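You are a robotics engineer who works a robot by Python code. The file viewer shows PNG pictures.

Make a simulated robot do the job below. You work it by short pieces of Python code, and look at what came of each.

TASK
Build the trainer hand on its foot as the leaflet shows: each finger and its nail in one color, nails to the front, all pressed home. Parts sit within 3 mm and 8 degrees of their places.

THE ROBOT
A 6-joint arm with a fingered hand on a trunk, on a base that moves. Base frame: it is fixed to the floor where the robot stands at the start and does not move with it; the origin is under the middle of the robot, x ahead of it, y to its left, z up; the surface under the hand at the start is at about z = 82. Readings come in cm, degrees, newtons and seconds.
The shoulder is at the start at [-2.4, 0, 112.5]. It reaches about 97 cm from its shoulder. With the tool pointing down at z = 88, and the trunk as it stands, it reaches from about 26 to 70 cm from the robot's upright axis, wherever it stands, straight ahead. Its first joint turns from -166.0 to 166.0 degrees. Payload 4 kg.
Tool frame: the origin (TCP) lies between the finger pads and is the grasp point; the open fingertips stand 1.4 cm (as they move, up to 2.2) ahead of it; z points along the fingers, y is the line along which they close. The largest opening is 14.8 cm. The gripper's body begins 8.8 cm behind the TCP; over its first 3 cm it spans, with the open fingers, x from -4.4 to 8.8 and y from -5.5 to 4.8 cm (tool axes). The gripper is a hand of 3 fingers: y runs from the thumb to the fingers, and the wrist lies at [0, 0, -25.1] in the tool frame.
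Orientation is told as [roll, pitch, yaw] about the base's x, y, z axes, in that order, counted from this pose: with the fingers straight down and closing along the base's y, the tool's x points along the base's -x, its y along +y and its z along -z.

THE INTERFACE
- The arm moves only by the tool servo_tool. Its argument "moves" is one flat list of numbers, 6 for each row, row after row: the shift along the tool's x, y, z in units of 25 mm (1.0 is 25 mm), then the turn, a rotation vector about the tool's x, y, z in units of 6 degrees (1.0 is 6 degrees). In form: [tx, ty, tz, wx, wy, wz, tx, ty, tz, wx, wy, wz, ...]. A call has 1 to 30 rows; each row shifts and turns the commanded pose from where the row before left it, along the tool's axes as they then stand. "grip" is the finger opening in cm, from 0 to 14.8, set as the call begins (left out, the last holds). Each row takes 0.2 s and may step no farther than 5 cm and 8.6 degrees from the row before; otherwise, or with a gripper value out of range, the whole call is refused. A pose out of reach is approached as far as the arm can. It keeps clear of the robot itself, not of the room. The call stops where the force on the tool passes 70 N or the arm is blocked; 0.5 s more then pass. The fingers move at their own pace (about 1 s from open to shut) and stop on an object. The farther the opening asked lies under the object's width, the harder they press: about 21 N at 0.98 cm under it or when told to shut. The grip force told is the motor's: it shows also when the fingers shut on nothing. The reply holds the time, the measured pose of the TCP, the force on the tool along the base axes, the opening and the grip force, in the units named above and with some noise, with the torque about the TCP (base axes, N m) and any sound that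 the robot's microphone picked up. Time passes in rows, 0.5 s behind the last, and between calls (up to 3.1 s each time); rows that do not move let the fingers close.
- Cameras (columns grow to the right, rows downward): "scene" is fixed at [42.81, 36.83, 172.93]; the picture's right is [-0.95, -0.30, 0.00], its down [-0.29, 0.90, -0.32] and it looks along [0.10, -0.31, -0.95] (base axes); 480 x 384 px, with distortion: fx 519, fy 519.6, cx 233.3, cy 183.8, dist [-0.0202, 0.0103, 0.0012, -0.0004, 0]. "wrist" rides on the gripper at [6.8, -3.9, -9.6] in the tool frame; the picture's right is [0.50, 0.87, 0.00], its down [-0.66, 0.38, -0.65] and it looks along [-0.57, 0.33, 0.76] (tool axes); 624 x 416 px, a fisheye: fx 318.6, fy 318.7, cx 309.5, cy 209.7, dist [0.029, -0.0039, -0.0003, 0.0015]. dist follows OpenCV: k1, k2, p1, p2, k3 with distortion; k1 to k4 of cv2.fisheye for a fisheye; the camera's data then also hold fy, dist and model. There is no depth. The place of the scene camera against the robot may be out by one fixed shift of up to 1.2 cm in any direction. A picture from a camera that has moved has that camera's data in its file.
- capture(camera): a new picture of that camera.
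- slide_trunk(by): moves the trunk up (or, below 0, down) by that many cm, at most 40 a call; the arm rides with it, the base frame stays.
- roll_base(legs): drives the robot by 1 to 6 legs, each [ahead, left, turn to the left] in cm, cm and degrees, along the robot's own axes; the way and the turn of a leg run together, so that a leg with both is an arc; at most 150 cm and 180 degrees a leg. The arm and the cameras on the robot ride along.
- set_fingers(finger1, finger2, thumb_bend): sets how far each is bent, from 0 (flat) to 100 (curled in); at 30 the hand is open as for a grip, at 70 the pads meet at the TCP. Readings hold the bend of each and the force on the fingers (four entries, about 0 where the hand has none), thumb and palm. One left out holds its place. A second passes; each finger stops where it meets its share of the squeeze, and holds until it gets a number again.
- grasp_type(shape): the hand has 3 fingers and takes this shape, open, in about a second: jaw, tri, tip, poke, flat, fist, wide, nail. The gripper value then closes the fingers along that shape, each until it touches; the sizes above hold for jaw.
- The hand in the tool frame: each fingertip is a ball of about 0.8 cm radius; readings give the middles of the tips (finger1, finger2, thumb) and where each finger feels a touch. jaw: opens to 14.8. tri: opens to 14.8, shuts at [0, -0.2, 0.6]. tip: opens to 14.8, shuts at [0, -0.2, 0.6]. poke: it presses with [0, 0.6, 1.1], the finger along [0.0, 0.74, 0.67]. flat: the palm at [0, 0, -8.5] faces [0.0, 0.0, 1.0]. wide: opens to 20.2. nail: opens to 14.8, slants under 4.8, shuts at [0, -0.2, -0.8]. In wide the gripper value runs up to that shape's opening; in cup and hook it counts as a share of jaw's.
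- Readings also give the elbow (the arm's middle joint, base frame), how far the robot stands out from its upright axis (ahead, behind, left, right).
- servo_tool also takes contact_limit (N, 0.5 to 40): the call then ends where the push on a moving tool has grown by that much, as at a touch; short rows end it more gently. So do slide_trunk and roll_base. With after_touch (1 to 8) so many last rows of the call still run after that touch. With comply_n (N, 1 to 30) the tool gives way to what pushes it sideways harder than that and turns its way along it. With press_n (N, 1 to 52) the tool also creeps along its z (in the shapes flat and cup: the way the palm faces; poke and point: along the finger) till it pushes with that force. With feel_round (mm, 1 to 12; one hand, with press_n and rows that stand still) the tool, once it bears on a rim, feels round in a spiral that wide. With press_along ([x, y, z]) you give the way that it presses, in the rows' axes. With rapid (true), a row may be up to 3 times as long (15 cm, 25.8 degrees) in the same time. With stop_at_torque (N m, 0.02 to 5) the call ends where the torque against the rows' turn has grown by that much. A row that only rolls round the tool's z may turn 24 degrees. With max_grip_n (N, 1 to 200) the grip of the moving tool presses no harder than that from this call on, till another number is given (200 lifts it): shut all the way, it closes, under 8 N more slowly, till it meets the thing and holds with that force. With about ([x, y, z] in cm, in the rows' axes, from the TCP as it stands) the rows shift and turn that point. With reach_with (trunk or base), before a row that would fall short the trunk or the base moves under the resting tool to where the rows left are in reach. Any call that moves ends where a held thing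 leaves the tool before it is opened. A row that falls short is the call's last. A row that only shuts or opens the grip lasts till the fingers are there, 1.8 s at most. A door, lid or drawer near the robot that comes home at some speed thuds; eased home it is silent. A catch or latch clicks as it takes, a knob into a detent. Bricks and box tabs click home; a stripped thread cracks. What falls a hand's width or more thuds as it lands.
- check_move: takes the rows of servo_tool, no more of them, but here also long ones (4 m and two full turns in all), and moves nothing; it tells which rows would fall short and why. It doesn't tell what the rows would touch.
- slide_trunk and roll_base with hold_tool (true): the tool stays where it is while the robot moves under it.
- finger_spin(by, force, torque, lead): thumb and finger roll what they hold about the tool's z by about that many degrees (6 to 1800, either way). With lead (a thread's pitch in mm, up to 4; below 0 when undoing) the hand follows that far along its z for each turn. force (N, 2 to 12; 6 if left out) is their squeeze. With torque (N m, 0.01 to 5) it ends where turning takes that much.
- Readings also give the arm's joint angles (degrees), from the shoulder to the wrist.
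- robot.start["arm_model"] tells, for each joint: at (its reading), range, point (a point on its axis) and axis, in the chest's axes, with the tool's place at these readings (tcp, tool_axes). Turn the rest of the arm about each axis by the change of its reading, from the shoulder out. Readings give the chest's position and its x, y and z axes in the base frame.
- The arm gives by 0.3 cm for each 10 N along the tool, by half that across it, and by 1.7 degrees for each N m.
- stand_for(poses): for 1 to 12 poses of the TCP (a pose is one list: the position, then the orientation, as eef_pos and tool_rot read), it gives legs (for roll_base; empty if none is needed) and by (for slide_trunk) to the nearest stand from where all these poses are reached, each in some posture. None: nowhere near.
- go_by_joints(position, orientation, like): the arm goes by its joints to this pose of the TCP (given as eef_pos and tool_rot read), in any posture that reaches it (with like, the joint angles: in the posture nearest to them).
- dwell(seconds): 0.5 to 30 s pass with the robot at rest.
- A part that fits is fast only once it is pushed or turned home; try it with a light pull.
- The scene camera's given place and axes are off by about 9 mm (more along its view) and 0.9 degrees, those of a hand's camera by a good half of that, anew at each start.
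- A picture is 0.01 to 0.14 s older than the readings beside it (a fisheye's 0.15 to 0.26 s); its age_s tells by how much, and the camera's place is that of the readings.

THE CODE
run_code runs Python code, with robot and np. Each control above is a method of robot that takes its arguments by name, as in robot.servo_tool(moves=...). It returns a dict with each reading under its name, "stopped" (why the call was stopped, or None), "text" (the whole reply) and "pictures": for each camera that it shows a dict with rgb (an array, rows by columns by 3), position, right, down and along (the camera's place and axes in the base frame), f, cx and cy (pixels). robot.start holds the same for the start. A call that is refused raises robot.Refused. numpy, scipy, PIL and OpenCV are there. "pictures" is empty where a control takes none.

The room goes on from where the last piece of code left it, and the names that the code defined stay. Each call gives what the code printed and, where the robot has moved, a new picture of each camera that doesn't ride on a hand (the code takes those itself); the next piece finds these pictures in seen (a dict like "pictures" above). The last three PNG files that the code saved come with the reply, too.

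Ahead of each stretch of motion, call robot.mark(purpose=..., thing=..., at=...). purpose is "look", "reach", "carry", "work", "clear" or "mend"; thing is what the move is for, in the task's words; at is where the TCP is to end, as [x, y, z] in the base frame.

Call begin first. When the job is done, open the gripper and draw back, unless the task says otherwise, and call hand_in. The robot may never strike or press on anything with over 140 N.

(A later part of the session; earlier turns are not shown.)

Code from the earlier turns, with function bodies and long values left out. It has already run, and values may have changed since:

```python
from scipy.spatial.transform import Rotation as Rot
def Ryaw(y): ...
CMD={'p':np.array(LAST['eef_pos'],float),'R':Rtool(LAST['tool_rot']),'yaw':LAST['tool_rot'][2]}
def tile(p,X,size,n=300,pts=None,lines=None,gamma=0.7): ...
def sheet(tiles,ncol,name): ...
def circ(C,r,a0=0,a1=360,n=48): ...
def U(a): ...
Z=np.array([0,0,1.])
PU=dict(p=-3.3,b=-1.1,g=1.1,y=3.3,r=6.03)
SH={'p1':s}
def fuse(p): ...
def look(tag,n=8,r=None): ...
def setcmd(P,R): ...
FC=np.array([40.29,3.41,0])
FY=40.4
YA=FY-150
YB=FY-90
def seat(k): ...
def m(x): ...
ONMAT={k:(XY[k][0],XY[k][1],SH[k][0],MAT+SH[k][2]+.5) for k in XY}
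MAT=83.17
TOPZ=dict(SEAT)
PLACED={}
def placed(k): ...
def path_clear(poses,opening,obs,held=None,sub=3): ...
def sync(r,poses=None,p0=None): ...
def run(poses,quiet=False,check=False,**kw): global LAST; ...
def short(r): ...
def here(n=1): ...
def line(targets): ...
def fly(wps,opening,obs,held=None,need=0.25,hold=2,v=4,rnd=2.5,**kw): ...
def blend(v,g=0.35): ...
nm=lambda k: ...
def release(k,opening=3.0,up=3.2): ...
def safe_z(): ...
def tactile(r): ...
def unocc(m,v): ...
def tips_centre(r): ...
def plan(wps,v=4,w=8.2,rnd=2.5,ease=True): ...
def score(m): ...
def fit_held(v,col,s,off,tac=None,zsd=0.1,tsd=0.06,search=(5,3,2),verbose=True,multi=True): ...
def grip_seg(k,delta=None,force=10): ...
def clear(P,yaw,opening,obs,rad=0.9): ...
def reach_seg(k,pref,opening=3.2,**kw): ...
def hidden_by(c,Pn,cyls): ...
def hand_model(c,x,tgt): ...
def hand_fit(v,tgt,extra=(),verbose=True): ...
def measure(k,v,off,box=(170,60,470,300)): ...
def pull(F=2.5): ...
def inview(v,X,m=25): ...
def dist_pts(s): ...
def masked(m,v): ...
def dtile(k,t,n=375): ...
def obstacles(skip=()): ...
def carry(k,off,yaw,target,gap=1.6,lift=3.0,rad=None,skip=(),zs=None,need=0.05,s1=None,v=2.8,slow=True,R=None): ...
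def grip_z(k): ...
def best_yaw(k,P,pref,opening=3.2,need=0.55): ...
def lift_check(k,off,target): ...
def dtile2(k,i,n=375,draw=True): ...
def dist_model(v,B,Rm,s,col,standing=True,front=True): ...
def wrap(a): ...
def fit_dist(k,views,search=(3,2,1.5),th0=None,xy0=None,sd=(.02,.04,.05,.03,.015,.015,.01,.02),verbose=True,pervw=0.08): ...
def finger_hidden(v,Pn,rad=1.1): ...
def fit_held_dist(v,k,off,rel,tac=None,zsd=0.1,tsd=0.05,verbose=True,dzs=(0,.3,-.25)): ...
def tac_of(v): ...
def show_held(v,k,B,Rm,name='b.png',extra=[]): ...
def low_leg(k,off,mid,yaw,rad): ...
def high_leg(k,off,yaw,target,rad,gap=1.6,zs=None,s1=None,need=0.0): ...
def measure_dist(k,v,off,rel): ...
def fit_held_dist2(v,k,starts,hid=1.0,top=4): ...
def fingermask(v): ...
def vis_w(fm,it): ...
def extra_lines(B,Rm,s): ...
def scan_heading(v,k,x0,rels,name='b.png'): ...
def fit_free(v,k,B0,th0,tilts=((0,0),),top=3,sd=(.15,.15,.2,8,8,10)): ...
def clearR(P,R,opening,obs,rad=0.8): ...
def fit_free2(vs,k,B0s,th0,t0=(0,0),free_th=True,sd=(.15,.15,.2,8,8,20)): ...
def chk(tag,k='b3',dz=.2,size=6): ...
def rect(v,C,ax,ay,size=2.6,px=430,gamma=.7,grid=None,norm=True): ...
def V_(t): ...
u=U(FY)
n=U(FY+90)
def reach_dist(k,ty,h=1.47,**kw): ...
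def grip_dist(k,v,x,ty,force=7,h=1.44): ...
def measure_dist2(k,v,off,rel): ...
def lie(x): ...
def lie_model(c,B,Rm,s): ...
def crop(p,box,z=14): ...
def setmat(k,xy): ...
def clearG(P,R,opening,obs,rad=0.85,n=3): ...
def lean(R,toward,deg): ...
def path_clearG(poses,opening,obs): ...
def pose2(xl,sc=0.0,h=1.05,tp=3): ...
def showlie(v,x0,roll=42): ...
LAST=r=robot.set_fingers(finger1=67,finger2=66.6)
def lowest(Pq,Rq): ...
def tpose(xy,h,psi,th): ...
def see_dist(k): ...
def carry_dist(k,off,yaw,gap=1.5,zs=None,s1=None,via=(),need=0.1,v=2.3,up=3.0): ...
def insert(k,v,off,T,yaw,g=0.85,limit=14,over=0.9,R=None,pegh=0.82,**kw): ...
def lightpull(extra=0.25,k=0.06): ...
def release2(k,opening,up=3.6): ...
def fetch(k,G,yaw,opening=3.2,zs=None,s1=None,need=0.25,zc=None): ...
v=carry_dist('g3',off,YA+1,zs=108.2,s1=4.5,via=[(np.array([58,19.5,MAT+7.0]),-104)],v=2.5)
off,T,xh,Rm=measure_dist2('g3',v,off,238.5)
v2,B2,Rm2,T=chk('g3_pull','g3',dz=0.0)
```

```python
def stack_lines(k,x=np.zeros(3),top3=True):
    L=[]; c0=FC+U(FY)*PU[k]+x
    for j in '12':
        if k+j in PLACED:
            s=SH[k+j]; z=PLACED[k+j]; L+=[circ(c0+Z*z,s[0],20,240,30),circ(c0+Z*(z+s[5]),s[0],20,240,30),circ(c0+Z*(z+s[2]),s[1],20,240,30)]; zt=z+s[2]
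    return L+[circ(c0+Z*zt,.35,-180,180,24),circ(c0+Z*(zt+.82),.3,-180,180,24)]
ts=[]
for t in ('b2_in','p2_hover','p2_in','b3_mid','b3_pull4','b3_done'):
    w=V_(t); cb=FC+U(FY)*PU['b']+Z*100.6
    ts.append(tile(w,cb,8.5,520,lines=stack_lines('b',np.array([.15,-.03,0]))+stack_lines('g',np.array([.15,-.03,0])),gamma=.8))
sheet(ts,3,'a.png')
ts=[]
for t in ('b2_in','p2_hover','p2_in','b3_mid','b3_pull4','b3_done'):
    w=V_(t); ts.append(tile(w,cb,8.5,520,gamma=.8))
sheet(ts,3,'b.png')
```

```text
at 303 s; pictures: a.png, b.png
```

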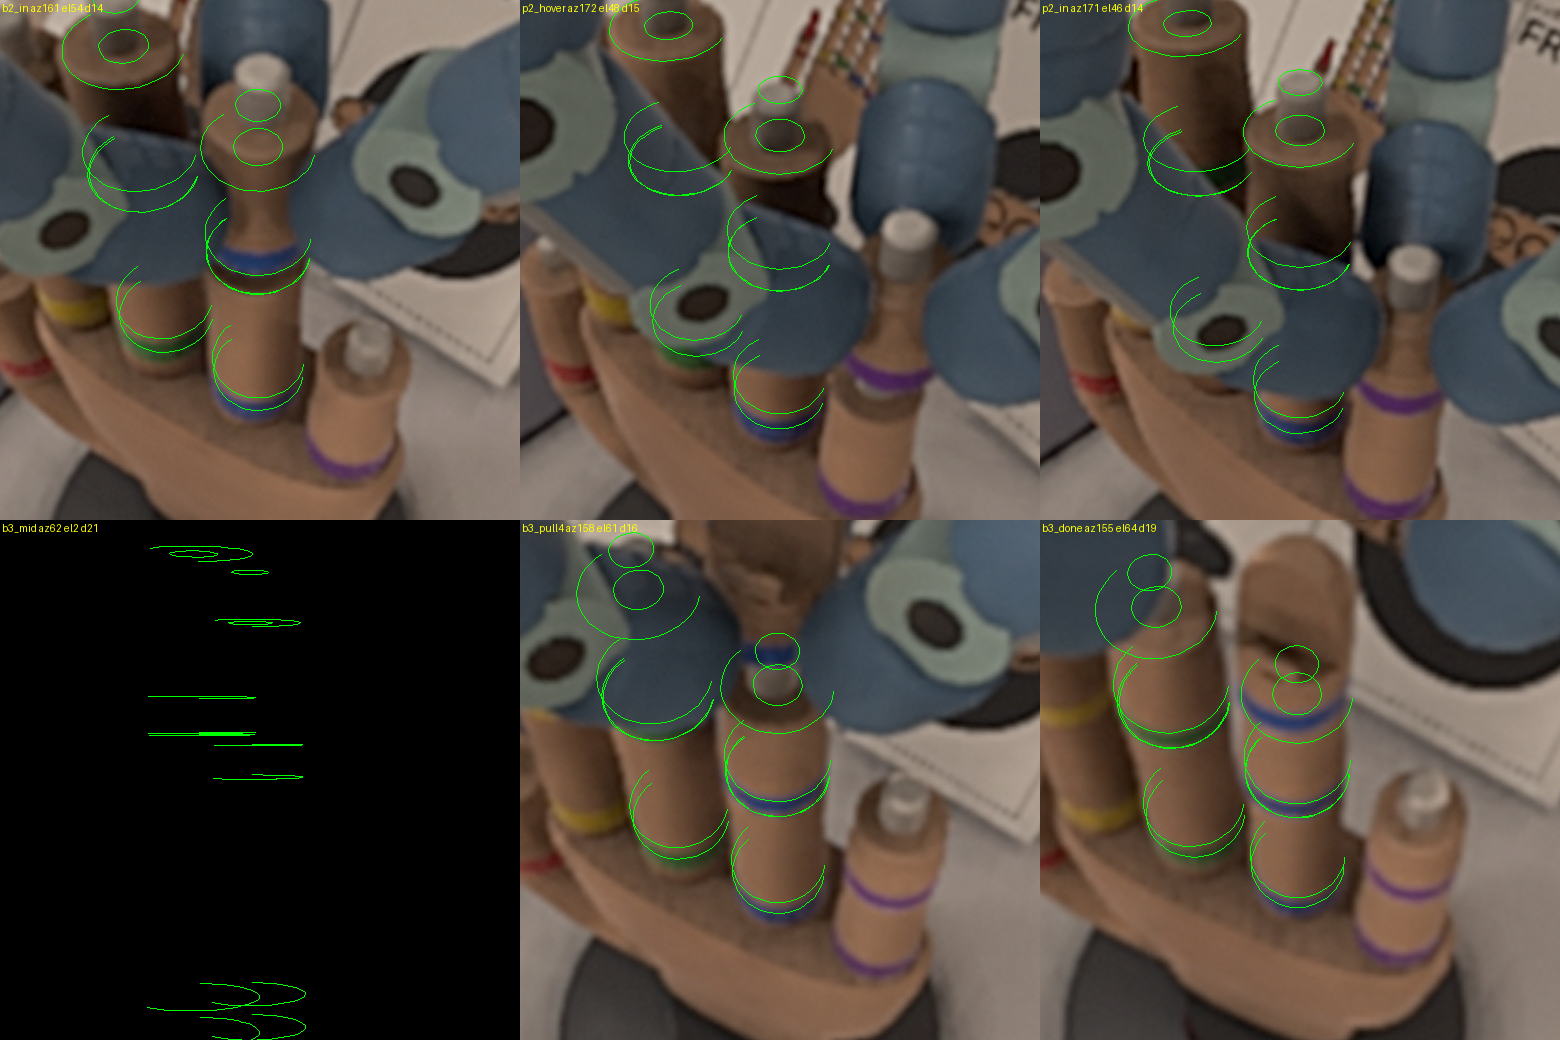

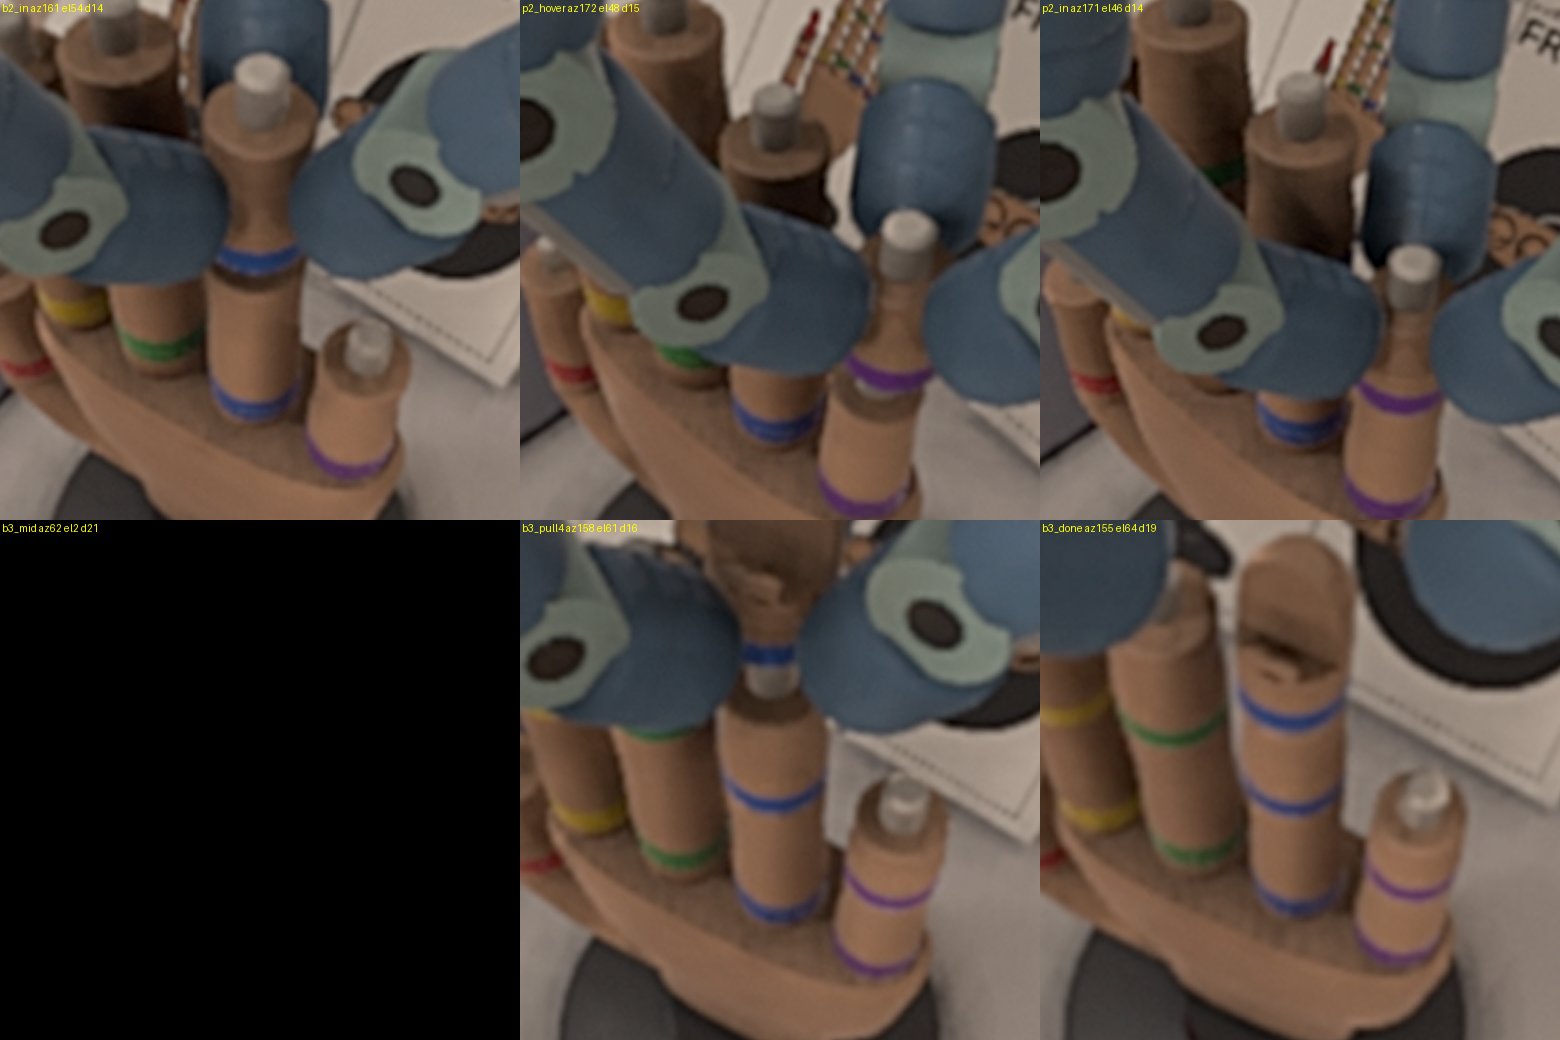

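```python
setcmd(CMD['p']-Z*.2,CMD['R']) if False else None
top=CMD['p']+Z*3.3; robot.mark(purpose='clear',thing=nm('g3'),at=top.tolist())
r=run([(CMD['p']-Z*.3,CMD['R'])]*2+line([(CMD['p']+Z*0.5,CMD['R'],0.7),(top,CMD['R'],1.3)]),grip=2.8)
vd=look('g3_done',8)
placed('g3'); ONMAT.pop('g3t',None); print(TOPZ)
G=np.r_[seat('b')[:2]+[.06,0],103.25+1.45]
poses,y=plan([(np.r_[G[:2],top[2]+.2],YB),(G,YB)],3,8,1.0)
ob=obstacles(); print(path_clearG(poses,2.8,ob),len(poses))
robot.mark(purpose='mend',thing='blue finger',at=G.tolist())
r=run(poses+[poses[-1]]*2,check=True)
TOPZ['b']=103.14; PLACED.pop('b3')
v2,B2,Rm2,T=chk('b3_test','b3',dz=0.2,size=9); blend(v2)
```

```text
t 304.6 [41.04, 4.22, 108.85] [0.1, 0.0, -107.4] F [0.1, 0.7, 0.1] open 2.82 ff [0.0, 0.0, 0.0]  | 
{'p': np.float64(101.08474959974703), 'b': np.float64(106.27254808294158), 'g': np.float64(107.0036039615301), 'y': np.float64(102.83187244487725), 'r': np.float64(98.08441422498854)}
('Fg', 0.46) 10
t 307.0 [39.66, 2.61, 104.69] [-0.2, 0.0, -49.6] F [0.1, 0.6, -0.2] open 2.82 ff [0.0, 0.0, 0.0]  | mean force: [-0.04, 0.09, -0.29]
fit [ 0.33 -0.05 -0.03] n 183/386 med|e| 0.62
score 74.7 [  0.06   0.03   0.19   0.95  -0.29 128.87] axis [-0.01 -0.02  1.  ] heading 128.9
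seat [ 39.78   2.65 103.11] tcp [ 39.7    2.6  104.68] cmd [ 39.51   2.7  104.7 ] B-T [0.06 0.03 0.39] in tool [-0.04  0.16  1.18]
pose err [ 0.18 -0.09 -0.02] [ 0.09 -0.   -0.01]
at 307 s; pictures: scene, b.png
```

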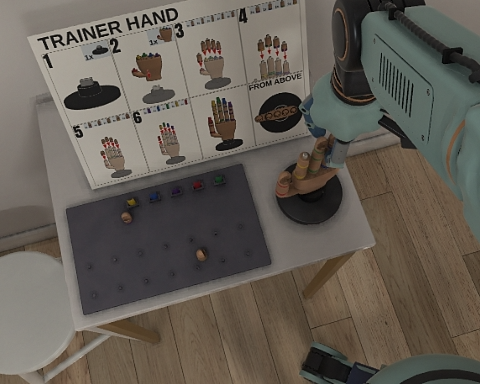

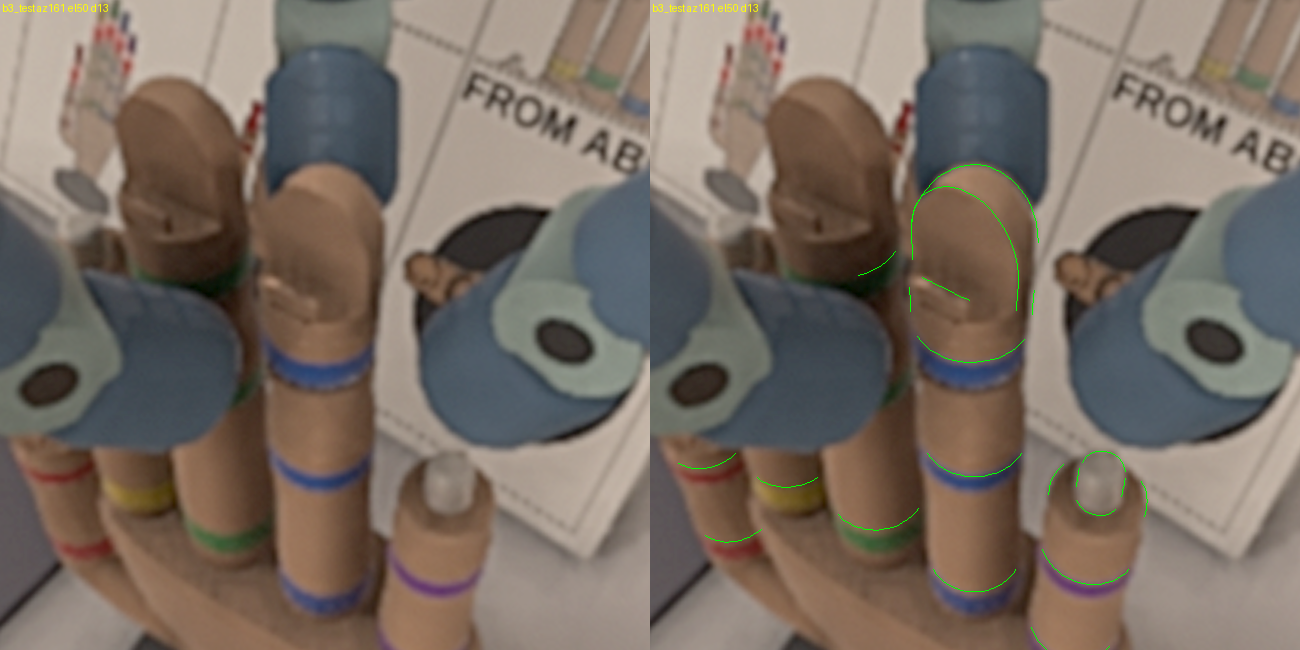

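```python
run(here(1),grip=0,max_grip_n=16,quiet=True); run(here(1)); print(LAST['grasp_force'],LAST['fingertips'],LAST['bend'])
robot.mark(purpose='work',thing=nm('b3'),at=(CMD['p']-Z*0.3).tolist())
r=run(line([(CMD['p']-Z*1.8,CMD['R'],0.25)]),contact_limit=20)
print(LAST['grasp_force'],LAST['fingertips'],LAST['bend'])
v2,B2,Rm2,T=chk('b3_hard','b3',dz=0.1,size=8)
```

```text
t 308.6 [39.64, 2.62, 104.67] [-0.2, 0.1, -49.6] F [-1.5, 0.2, 0.4] open 1.1 ff [11.2, 9.7, 10.7]  | mean force: [-0.26, -0.02, 0.25] | touch: [[0.62, 0.37, 0.63], [-0.63, 0.44, 0.47], [-0.06, -0.8, 0.63]]
10.9 [[1.25, 0.73, 0.51], [-1.24, 0.66, 0.48], [-0.08, -1.23, 0.6]] [67.0, 67.0, 67.0]
t 310.5 [39.69, 2.56, 103.64] [-0.3, -0.1, -49.5] F [-2.3, -0.1, 17.3] open 1.3 ff [20.2, 14.0, 17.8]  | touch: [[0.73, 0.49, 0.53], [-0.56, 0.51, 0.4], [0.12, -0.67, 0.48]]
16.6 [[1.05, 0.7, 0.64], [-1.1, 0.47, 0.45], [0.11, -1.18, 0.54]] [67.0, 69.0, 67.0]
fit [ 0.26  0.01 -0.05] n 172/386 med|e| 0.61
score 60.7 [  0.06   0.06  -0.04  -0.15  -2.43 127.67] axis [-0.04  0.    1.  ] heading 127.6
seat [ 39.71   2.71 103.09] tcp [ 39.73   2.6  103.6 ] cmd [ 39.58   2.66 102.89] B-T [0.06 0.06 0.06] in tool [0.11 0.14 0.45]
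at 310 s; pictures: scene, b.png
```

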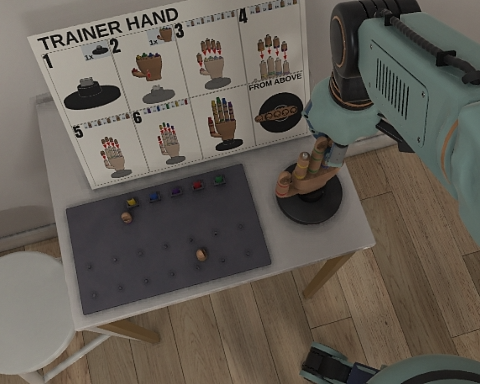

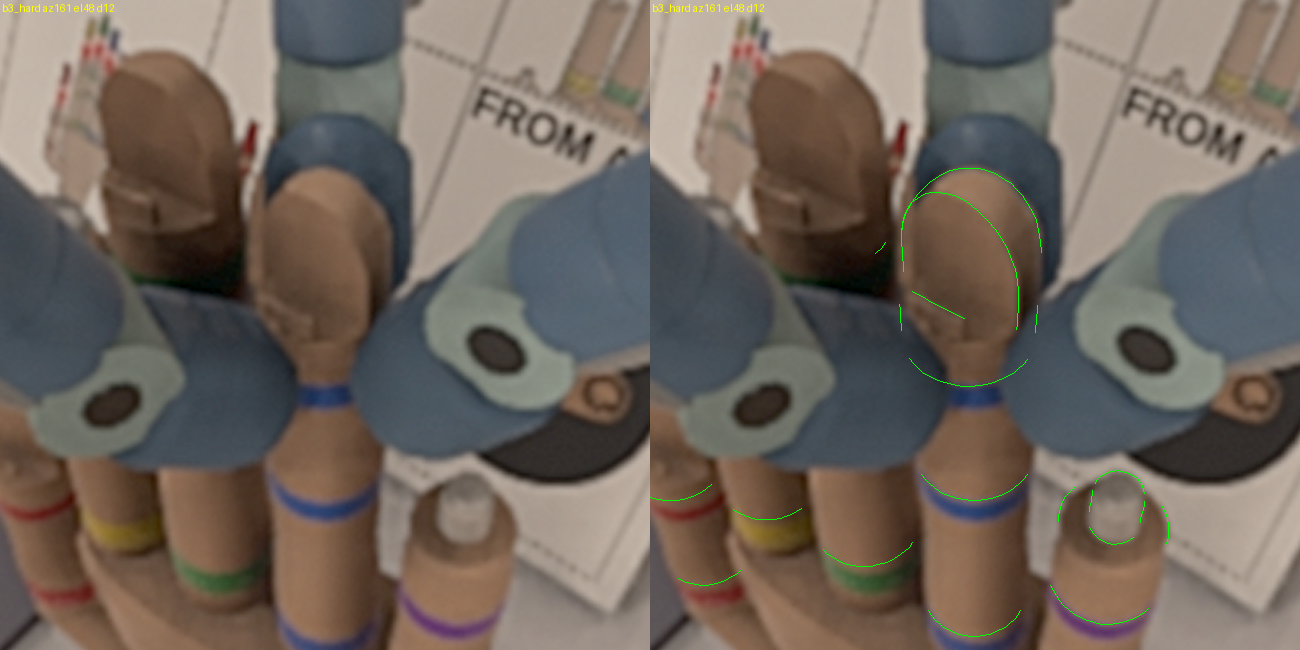

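```python
q=np.r_[CMD['p'][:2],103.15+1.4]
r=run([(np.r_[q[:2],103.6],CMD['R'])]+line([(q,CMD['R'],2)])*3,grip=2.3)
v2,B2,Rm2,T=chk('b3_hard2','b3',dz=0.1,size=8)
```

```text
t 311.7 [39.69, 2.67, 104.54] [-0.1, -0.1, -49.6] F [-0.1, -0.3, 0.0] open 2.22 ff [0.0, 0.1, 0.1]  | mean force: [-0.09, 0.05, -0.29]
fit [ 0.23 -0.03 -0.04] n 177/386 med|e| 0.56
score 70.1 [  0.02   0.07   0.07  -1.42  -0.26 126.31] axis [-0.    0.02  1.  ] heading 126.3
seat [ 39.68   2.67 103.1 ] tcp [ 39.7    2.65 104.54] cmd [ 39.58   2.66 104.55] B-T [0.02 0.07 0.17] in tool [0.05 0.06 1.28]
at 312 s; pictures: scene, b.png
```

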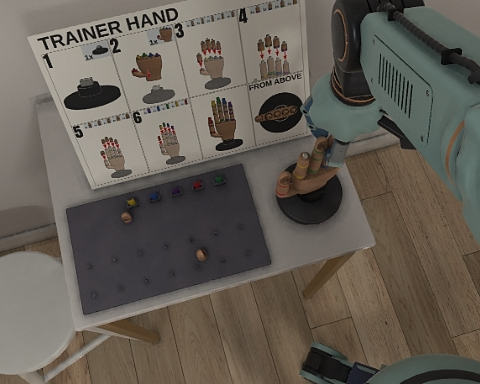

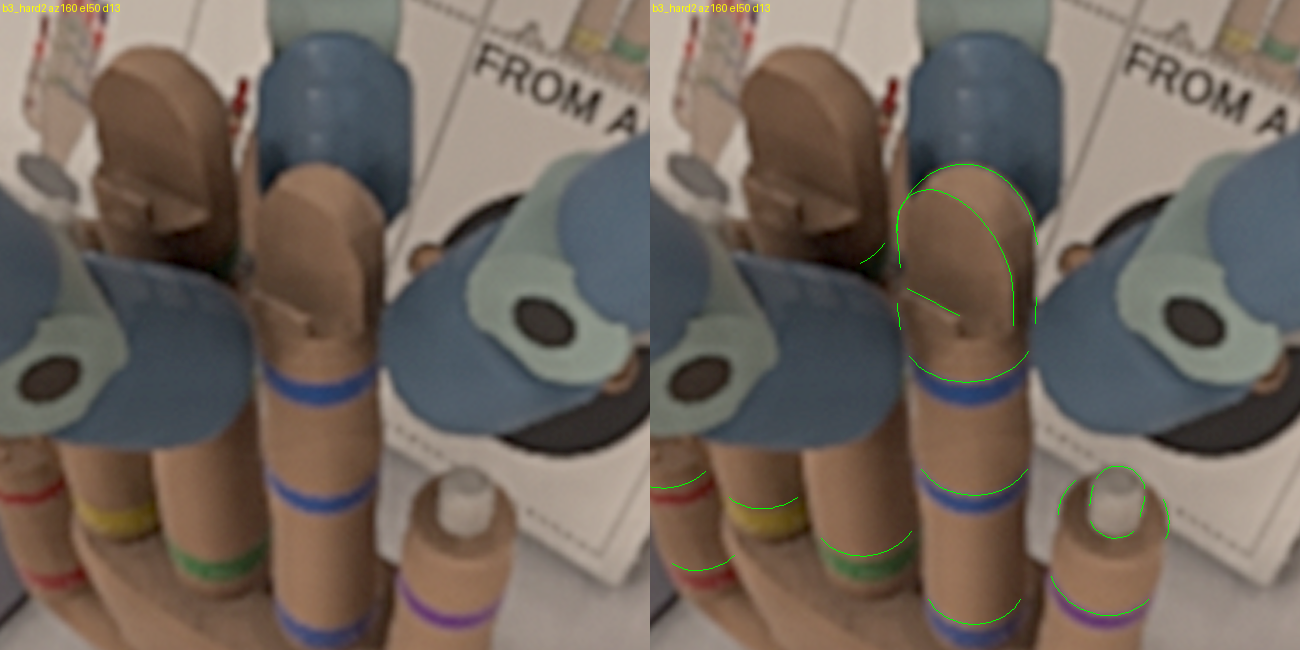

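```python
run(here(1),grip=0,max_grip_n=14,quiet=True); run(here(2)); va=look('b3_t0',8)
q=CMD['p']+Z*0.35
r=run(line([(q,CMD['R'],0.18)])+[(q,CMD['R'])]*2,contact_limit=4.5)
v2,B2,Rm2,T=chk('b3_t1','b3',dz=0.3,size=8)
cb=FC+U(FY)*PU['b']+Z*101+[.22,-.03,0]
sheet([tile(w,cb,9,650,gamma=.8,lines=[circ(np.r_[cb[:2],z],.85,100,220,20) for z in (97.0,101.15,103.7)]) for w in (va,v2)],2,'a.png')
```

```text
t 313.1 [39.66, 2.57, 104.44] [-0.1, -0.1, -49.6] F [0.6, 0.4, -0.9] open 1.22 ff [12.1, 11.3, 11.3]  | mean force: [0.52, 0.0, -0.32] | touch: [[0.7, 0.41, 0.48], [-0.73, 0.42, 0.57], [0.06, -0.81, 0.49]]
t 314.3 [39.68, 2.54, 104.47] [-0.1, -0.1, -49.6] F [-0.1, 0.7, 0.5] open 1.21 ff [13.2, 12.0, 11.8] STOP stopped in row 3: the force on the tool changed by as much a | touch: [[0.84, 0.41, 0.57], [-0.68, 0.35, 0.5], [-0.03, -0.79, 0.5]]
fit [ 0.22 -0.09 -0.05] n 180/386 med|e| 0.51
score 54.8 [  0.03   0.01  -0.13   0.96  -1.13 125.83] axis [-0.02 -0.02  1.  ] heading 125.8
seat [ 39.67   2.61 103.09] tcp [ 39.7    2.57 104.47] cmd [ 39.58   2.66 104.47] B-T [0.03 0.01 0.17] in tool [0.04 0.04 1.21]
at 314 s; pictures: scene, b.png, a.png
```

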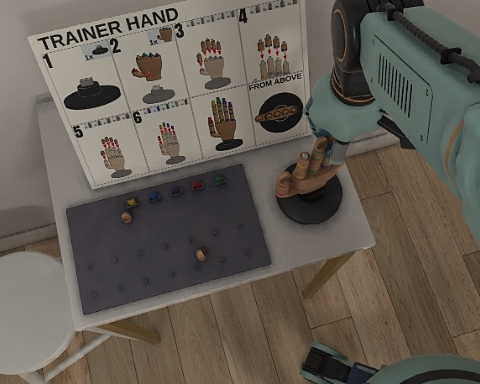

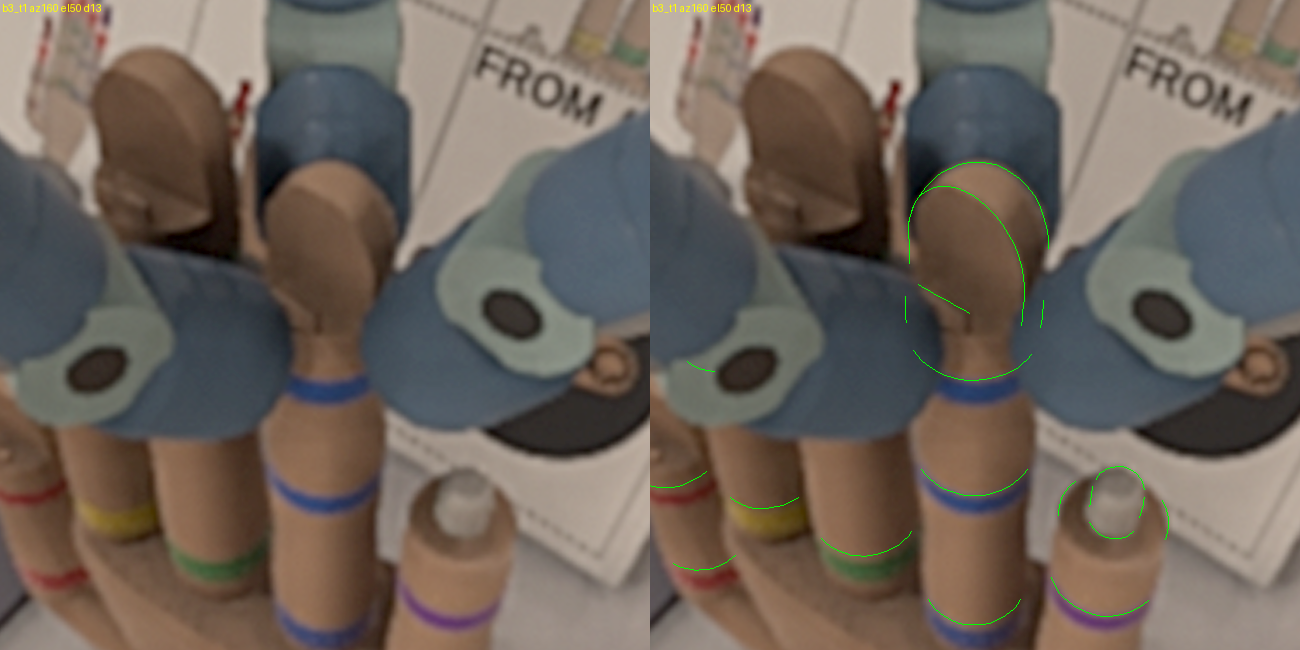

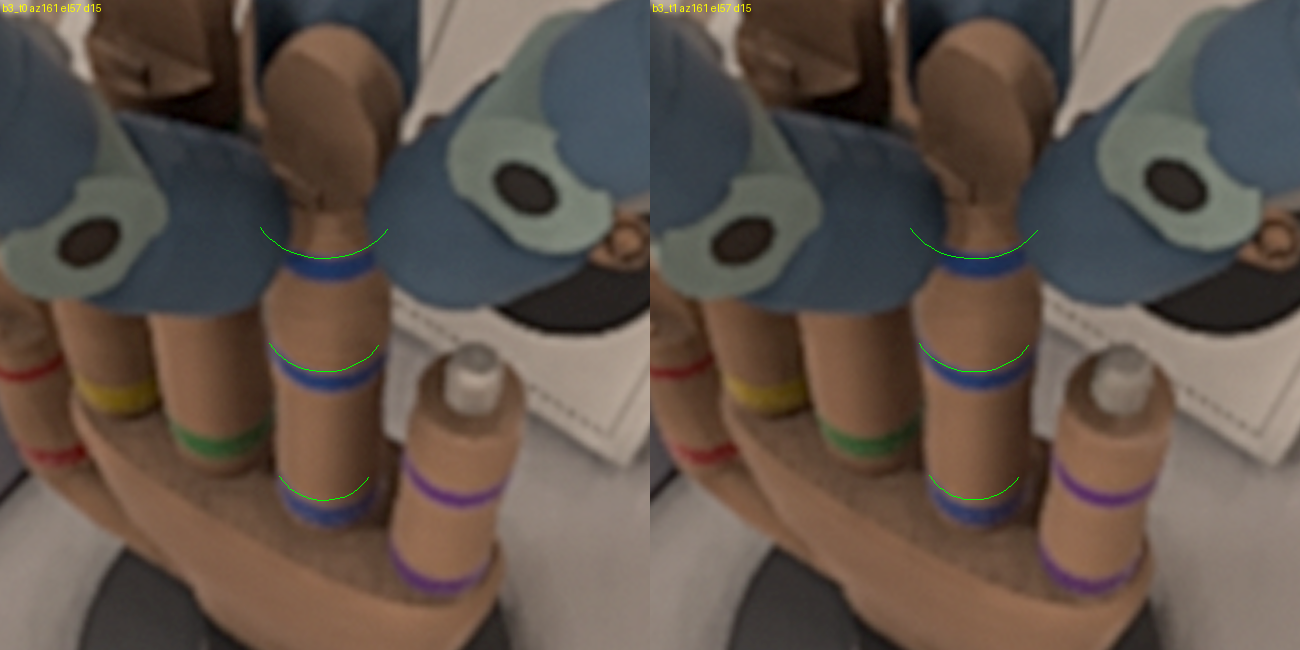

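```python
ts=[]
for t in ('b3_test','b3_hard2','b3_t1'):
    w=V_(t); ts.append(rect(w,np.r_[39.72,2.68,103.25+1.6]+n*.3,-u,-n,size=2.2,grid=.3))
for t in ('b3_test','b3_hard2','g3_done'):
    w=V_(t); ts.append(rect(w,seat('g')*[1,1,0]+[.2,-.04,104.0+1.6]+n*.3,-u,-n,size=2.2,grid=.3))
sheet(ts,3,'a.png')
```

```text
at 314 s; pictures: a.png
```

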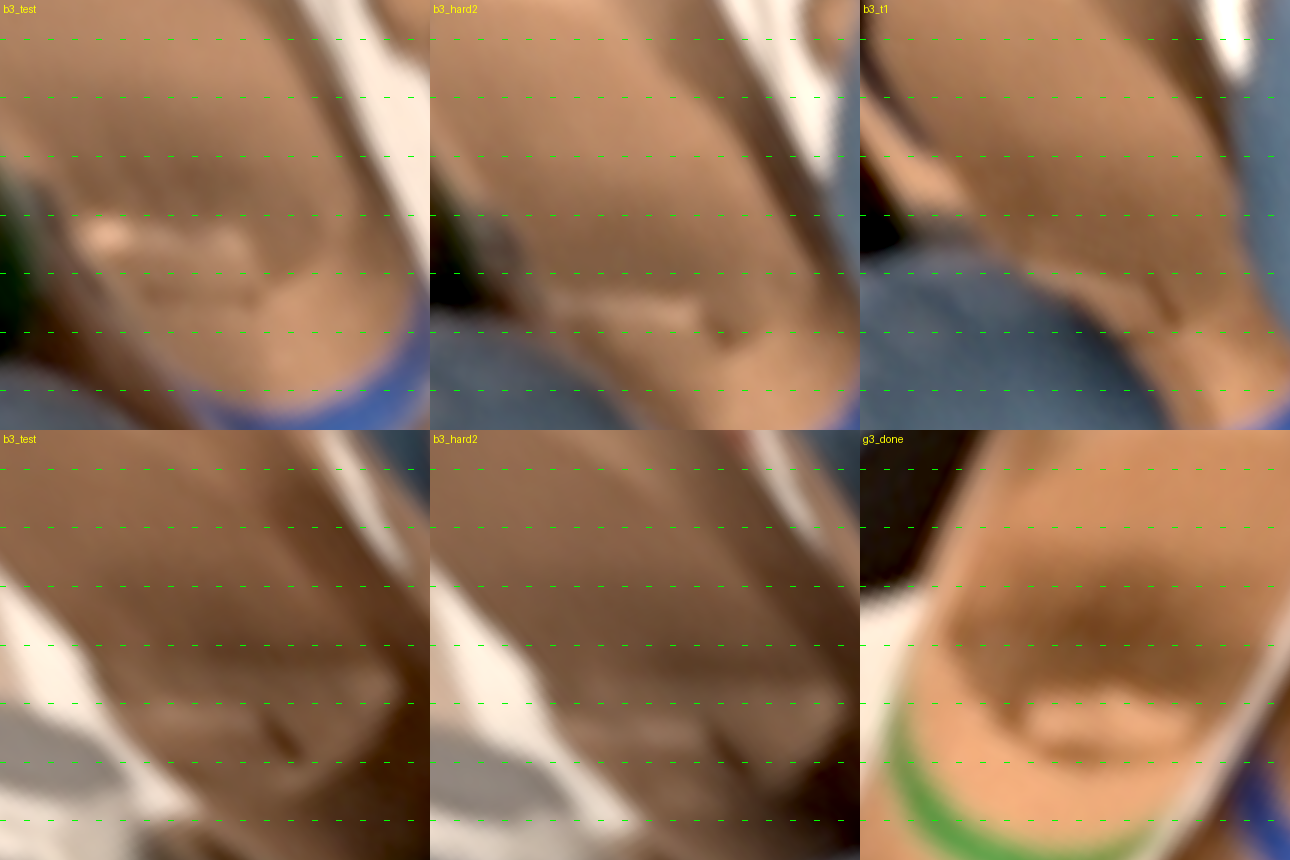

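```python
top=np.r_[CMD['p'][:2],108.9]; robot.mark(purpose='clear',thing=nm('b3'),at=top.tolist())
r=run(here(2)+line([(CMD['p']+Z*0.7,CMD['R'],0.7),(top,CMD['R'],1.3)]),grip=2.9)
vd=look('b3_done2',8)
TOPZ['b']=103.22; placed('b3'); print(TOPZ)
Rr_=lean(Ryaw(YA),FY,9); ball=np.r_[seat('r')[:2]+[0.02,-0.06],95.05+0.8]; G=ball-Rr_[:,2]*.6
def slerp_path(wps,v=3.0,w=7.5,rnd=1.5):
    """wps: (position, rotation); corners rounded, eased ends"""
    Ps=[CMD['p'].copy()]+[np.array(p,float) for p,_ in wps]; Rs=[CMD['R'].copy()]+[r for _,r in wps]
    from scipy.spatial.transform import Slerp
    sl=Slerp(np.arange(len(Ps)),Rot.from_matrix(Rs)); P=[np.r_[p,i] for i,p in enumerate(Ps)]; dense=[P[0]]
    for i in range(1,len(P)):
        a=dense[-1]
        if i<len(P)-1 and rnd>0:
            d0=np.linalg.norm((P[i]-P[i-1])[:3]); d1=np.linalg.norm((P[i+1]-P[i])[:3]); f0=min(rnd/max(d0,1e-6),.45); f1=min(rnd/max(d1,1e-6),.45)
            A=P[i]+(P[i-1]-P[i])*f0; B=P[i]+(P[i+1]-P[i])*f1
            dense+=[a+(A-a)*t for t in np.linspace(0,1,40)[1:]]+[(1-t)**2*A+2*t*(1-t)*P[i]+t*t*B for t in np.linspace(0,1,20)[1:]]
        else: dense+=[a+(P[i]-a)*t for t in np.linspace(0,1,40)[1:]]
    D=np.array(dense); D[:,3]=np.clip(D[:,3],0,len(P)-1); dd=np.diff(D,axis=0); ds=np.linalg.norm(dd[:,:3],axis=1); s_=np.cumsum(ds)-ds/2; rem=ds.sum()-s_
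    RR_=sl(D[:,3]); da=np.degrees((RR_[:-1].inv()*RR_[1:]).magnitude())
    lat=np.linalg.norm(dd[:,:2],axis=1); latrem=lat.sum()-np.cumsum(lat)+lat/2
    vv=np.minimum.reduce([np.full(len(ds),float(v)),0.9+0.55*s_,0.6+0.45*rem])
    cost=np.maximum.reduce([ds/vv,lat/(0.8+0.5*latrem),da/w])+1e-9; s=np.r_[0,np.cumsum(cost)]
    n=int(np.ceil(s[-1])); ss=np.arange(1,n+1)/n*s[-1]; Q=np.stack([np.interp(ss,s,D[:,k]) for k in range(4)],1)
    return [(q[:3],m) for q,m in zip(Q,sl(np.clip(Q[:,3],0,len(P)-1)).as_matrix())]
poses=slerp_path([(np.r_[G[:2]+U(FY)[:2]*.6,109.0],Ryaw(-90)),(G+[0,0,5]+U(FY)*.3,Rr_),(G,Rr_)])
ob=obstacles(); print(path_clearG(poses,3.1,ob),len(poses),clearG(G-Z*.8,Rr_,1.6,obstacles(skip=('Fr',))))
print([clearG(q,Q,3.1,ob,n=1)[0] for q,Q in poses])
sheet([rect(vd,np.r_[39.72,2.68,103.25+1.6]+n*.3,-u,-n,size=2.2,grid=.3,px=600)],1,'a.png')
```

```text
t 316.6 [39.62, 2.76, 108.78] [-0.1, -0.1, -49.6] F [-0.7, -0.8, 0.4] open 2.91 ff [0.0, 0.1, 0.0]  | 
{'p': np.float64(101.08474959974703), 'b': np.float64(106.2), 'g': np.float64(107.0036039615301), 'y': np.float64(102.83187244487725), 'r': np.float64(98.08441422498854)}
('Fr', 0.5) 12 [('palm4', 0.43), ('Fy', 0.63), ('Fg', 0.71)]
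[('Tg', 1.05), ('Tg', 1.07), ('Tg', 0.58), ('Tg', 0.95), ('Tg', 2.03), ('Fg', 2.52), ('pegy', 1.56), ('Fy', 0.92), ('Fy', 0.95), ('Fr', 0.55), ('Fr', 0.5), ('Fr', 0.52)]
at 317 s; pictures: scene, a.png
```

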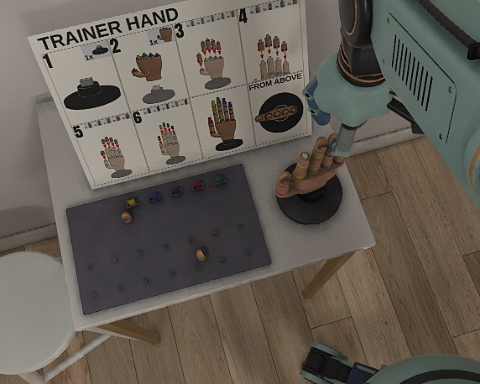

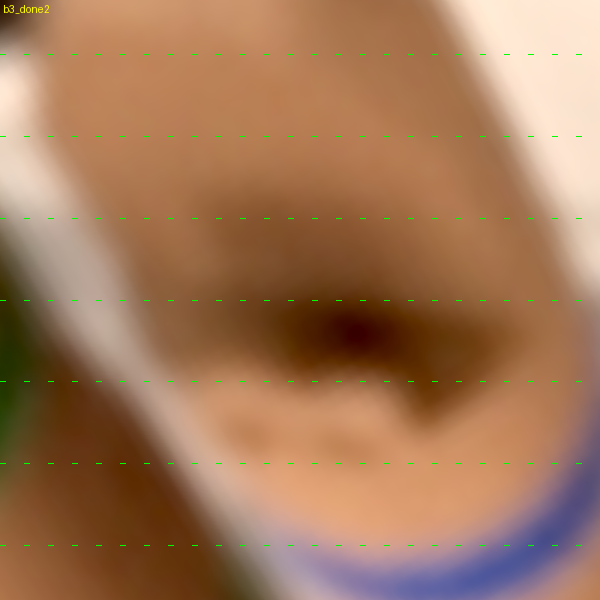

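```python
for t in ('b3_done','b3_test','b3_hard2','b3_done2'):
    w=V_(t); print(t); o=fit_free(w,'b3',np.array([39.72,2.68,103.27]),128,((0,0),),sd=(.1,.1,.15,2,2,10))
ts=[]
for t in ('b3_done','b3_done2'):
    w=V_(t); ts.append(rect(w,np.r_[39.72,2.68,103.25+1.4]+n*.2,-u,-n,size=3.2,grid=.4,px=650,gamma=.8))
sheet(ts,2,'a.png')
sheet([tile(vd,np.array([40.3,3.3,103.5]),9,900,gamma=.8)],1,'b.png')
```

```text
b3_done
score 80.2 [  0.05  -0.06  -0.02   0.51  -0.55 140.67] axis [-0.01 -0.01  1.  ] heading 140.7
b3_test
score 74.5 [  0.13  -0.02   0.2    0.78   0.33 128.64] axis [ 0.01 -0.01  1.  ] heading 128.6
b3_hard2
score 69.4 [ -0.01   0.06  -0.01  -0.95  -0.35 126.17] axis [-0.01  0.02  1.  ] heading 126.2
b3_done2
score 76.8 [  0.08  -0.05  -0.04   0.19  -1.23 128.06] axis [-0.02 -0.    1.  ] heading 128.1
at 317 s; pictures: a.png, b.png
```

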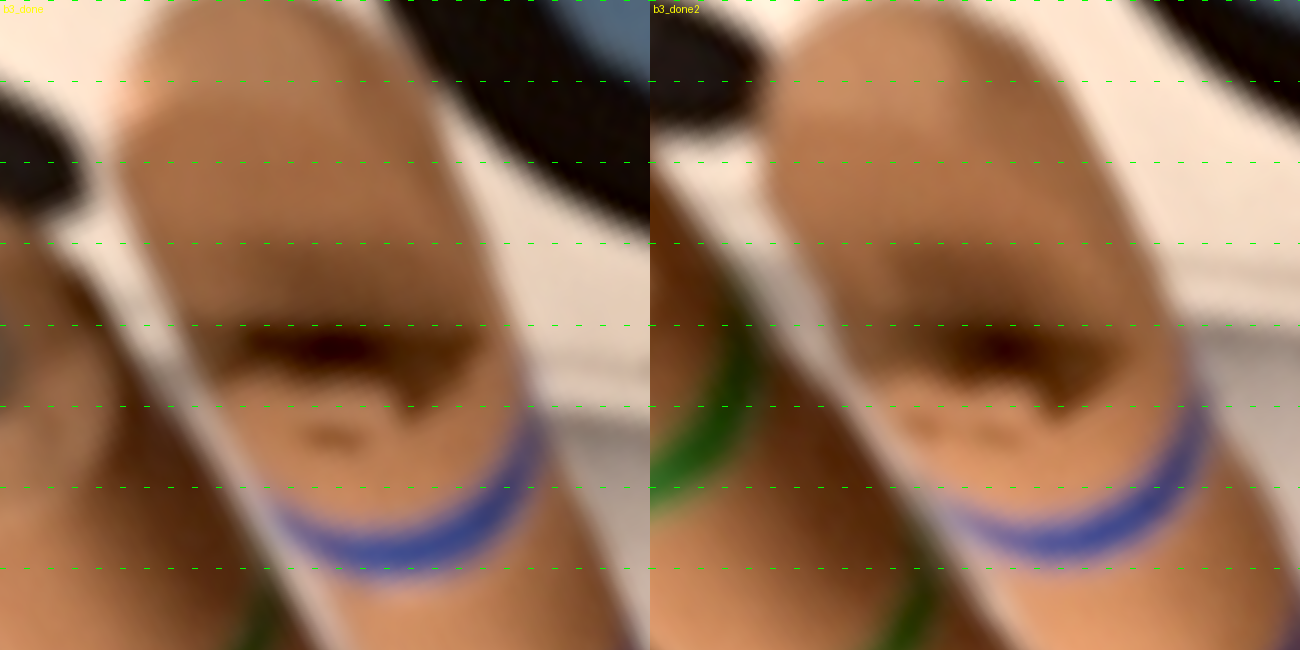

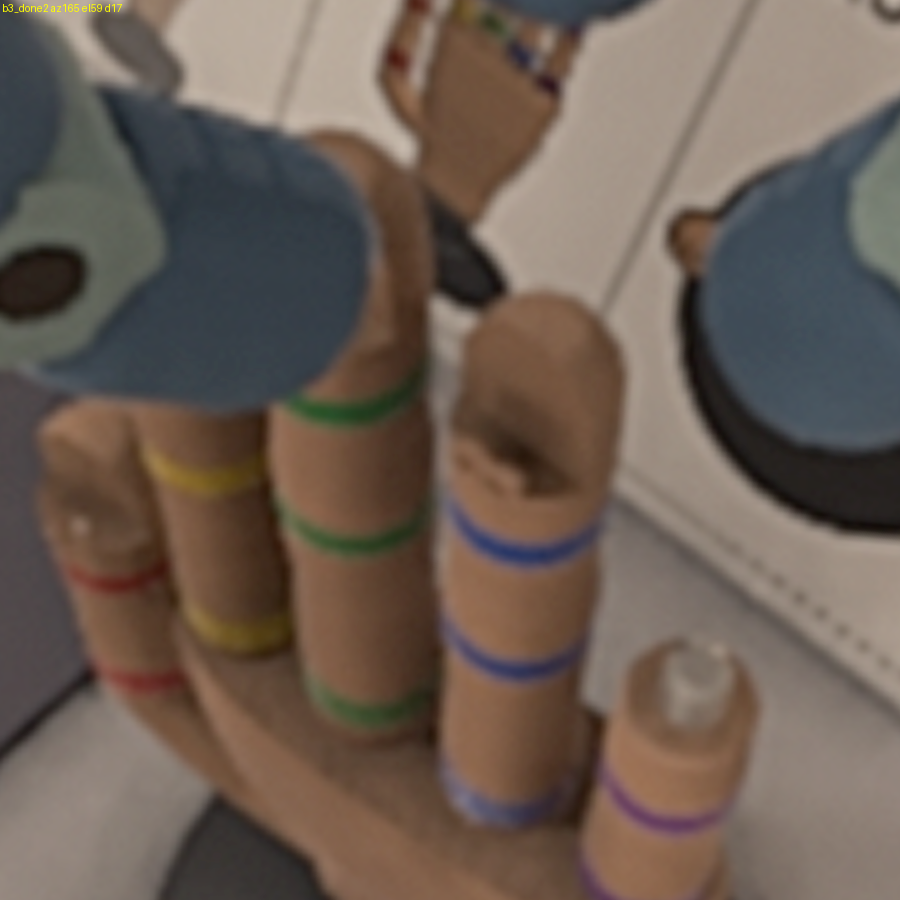

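```python
TOPZ['b']=103.14; PLACED.pop('b3')
G=np.r_[CMD['p'][:2]+[.03,.03],103.2+1.4]; robot.mark(purpose='mend',thing=nm('b3'),at=G.tolist())
poses=line([(G+Z*1.2,Ryaw(YB-2.5),1.3),(G,Ryaw(YB-2.5),.6)])
r=run(poses,grip=2.6,quiet=True); run(here(1),grip=0,max_grip_n=15,quiet=True); run(here(1)); va=look('b3_tw0',8)
q=CMD['p']-Z*.2
r=run([(q,Ryaw(YB+a)) for a in (0,2,3.2,3.2,3.2)]); print(r['ft_torque'])
v2=look('b3_tw1',8)
for w in (va,v2): o=fit_free(w,'b3',np.array([39.72,2.68,103.27]),128,((0,0),),sd=(.1,.1,.15,2,2,10))
sheet([rect(w,np.r_[39.72,2.68,103.25+1.6]+n*.1,-u,-n,size=3.2,grid=.4,px=650,gamma=.8) for w in (va,v2)],2,'a.png')
```

```text
t 319.9 [39.57, 2.65, 104.62] [-0.2, 0.0, -52.1] F [0.2, -1.3, 0.0] open 1.36 ff [14.0, 10.9, 15.6]  | mean force: [-0.23, -0.14, 0.25] | touch: [[0.65, 0.42, 0.6], [-0.56, 0.21, 0.57], [0.05, -1.02, 0.57]]
t 321.0 [39.67, 2.73, 104.63] [-0.2, -0.1, -46.6] F [0.4, 0.0, 2.3] open 1.38 ff [14.8, 11.3, 17.6]  | mean force: [0.01, 0.28, 2.46] | touch: [[0.78, 0.21, 0.54], [-0.62, 0.19, 0.49], [0.12, -0.93, 0.6]]
[-0.04, 0.03, -0.03]
score 58.1 [ -0.11  -0.08  -0.1    0.88  -1.05 124.94] axis [-0.02 -0.02  1.  ] heading 124.9
score 59.0 [ -0.14  -0.04  -0.16   1.51  -0.81 131.64] axis [-0.01 -0.03  1.  ] heading 131.7
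at 321 s; pictures: scene, a.png
```

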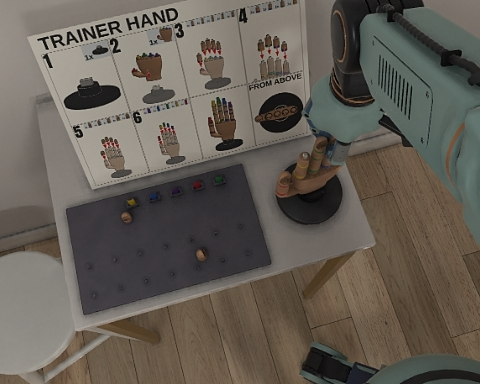

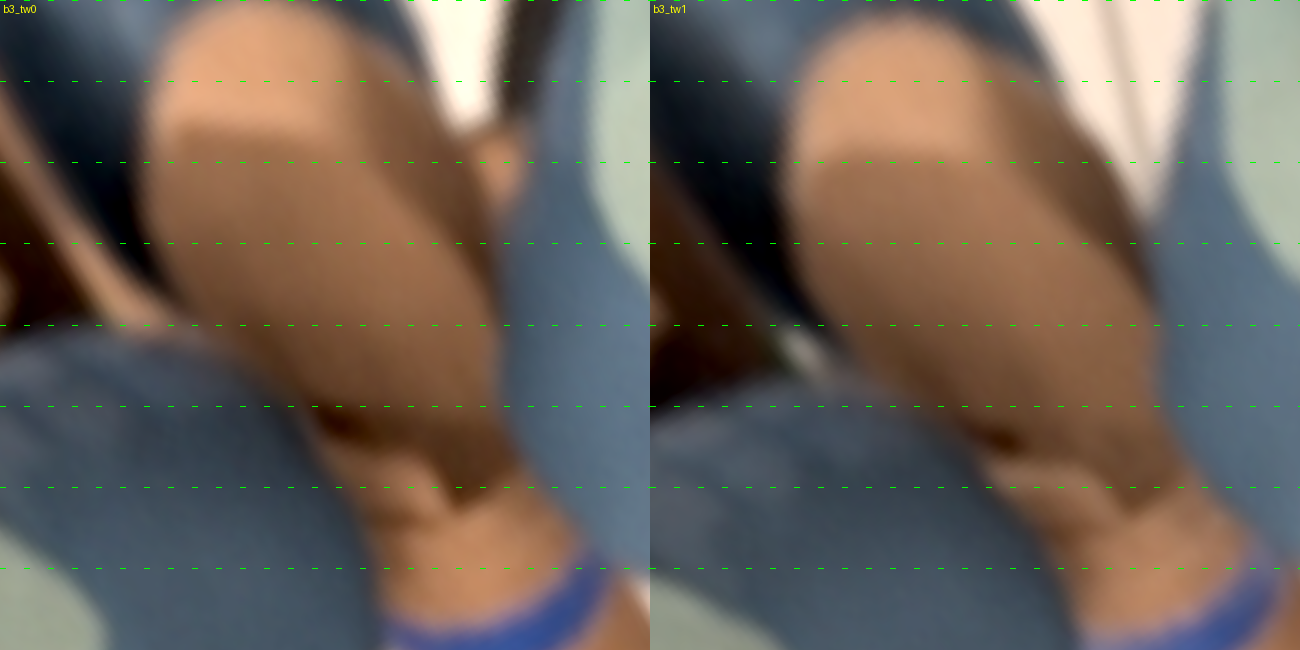

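```python
q=CMD['p']+Z*0.5
r=run(line([(q,CMD['R'],0.25)])+[(q,CMD['R'])]*2,contact_limit=6.0)
held=r['stopped'] or r.get('mean force',[0,0,0])[2]<-2
print('held',bool(held))
if held:
    top=np.r_[CMD['p'][:2],108.9]; robot.mark(purpose='clear',thing=nm('b3'),at=top.tolist())
    r=run(here(2)+line([(CMD['p']+Z*0.7,CMD['R'],0.7),(top,CMD['R'],1.3)])+[(top,CMD['R'])],grip=2.9)
    vd=look('b3_done3',8); o=fit_free(vd,'b3',np.array([39.72,2.68,103.27]),128,((0,0),),sd=(.1,.1,.15,2,2,10))
    sheet([rect(vd,np.r_[39.72,2.68,103.25+1.4]+n*.2,-u,-n,size=3.2,grid=.4,px=650,gamma=.8),tile(vd,np.array([40.3,3.3,103.5]),9,650,gamma=.8)],2,'a.png')
```

```text
t 322.3 [39.8, 2.65, 104.74] [-0.2, -0.1, -46.6] F [0.1, 0.2, -1.0] open 1.23 ff [12.7, 11.8, 14.5] STOP stopped in row 4: the force on the tool changed by as much a | mean force: [-0.32, 0.51, -5.54] | touch: [[0.88, 0.09, 0.64], [-0.63, 0.27, 0.6], [0.15, -1.0, 0.63]]
held True
t 324.5 [39.61, 2.6, 108.93] [-0.2, -0.2, -46.6] F [0.0, -0.4, -0.7] open 2.94 ff [0.1, 0.0, 0.1]  | 
score 27.6 [  0.08   0.01   0.05  -1.45   0.04 126.21] axis [0.   0.03 1.  ] heading 126.2
at 324 s; pictures: scene, a.png
```

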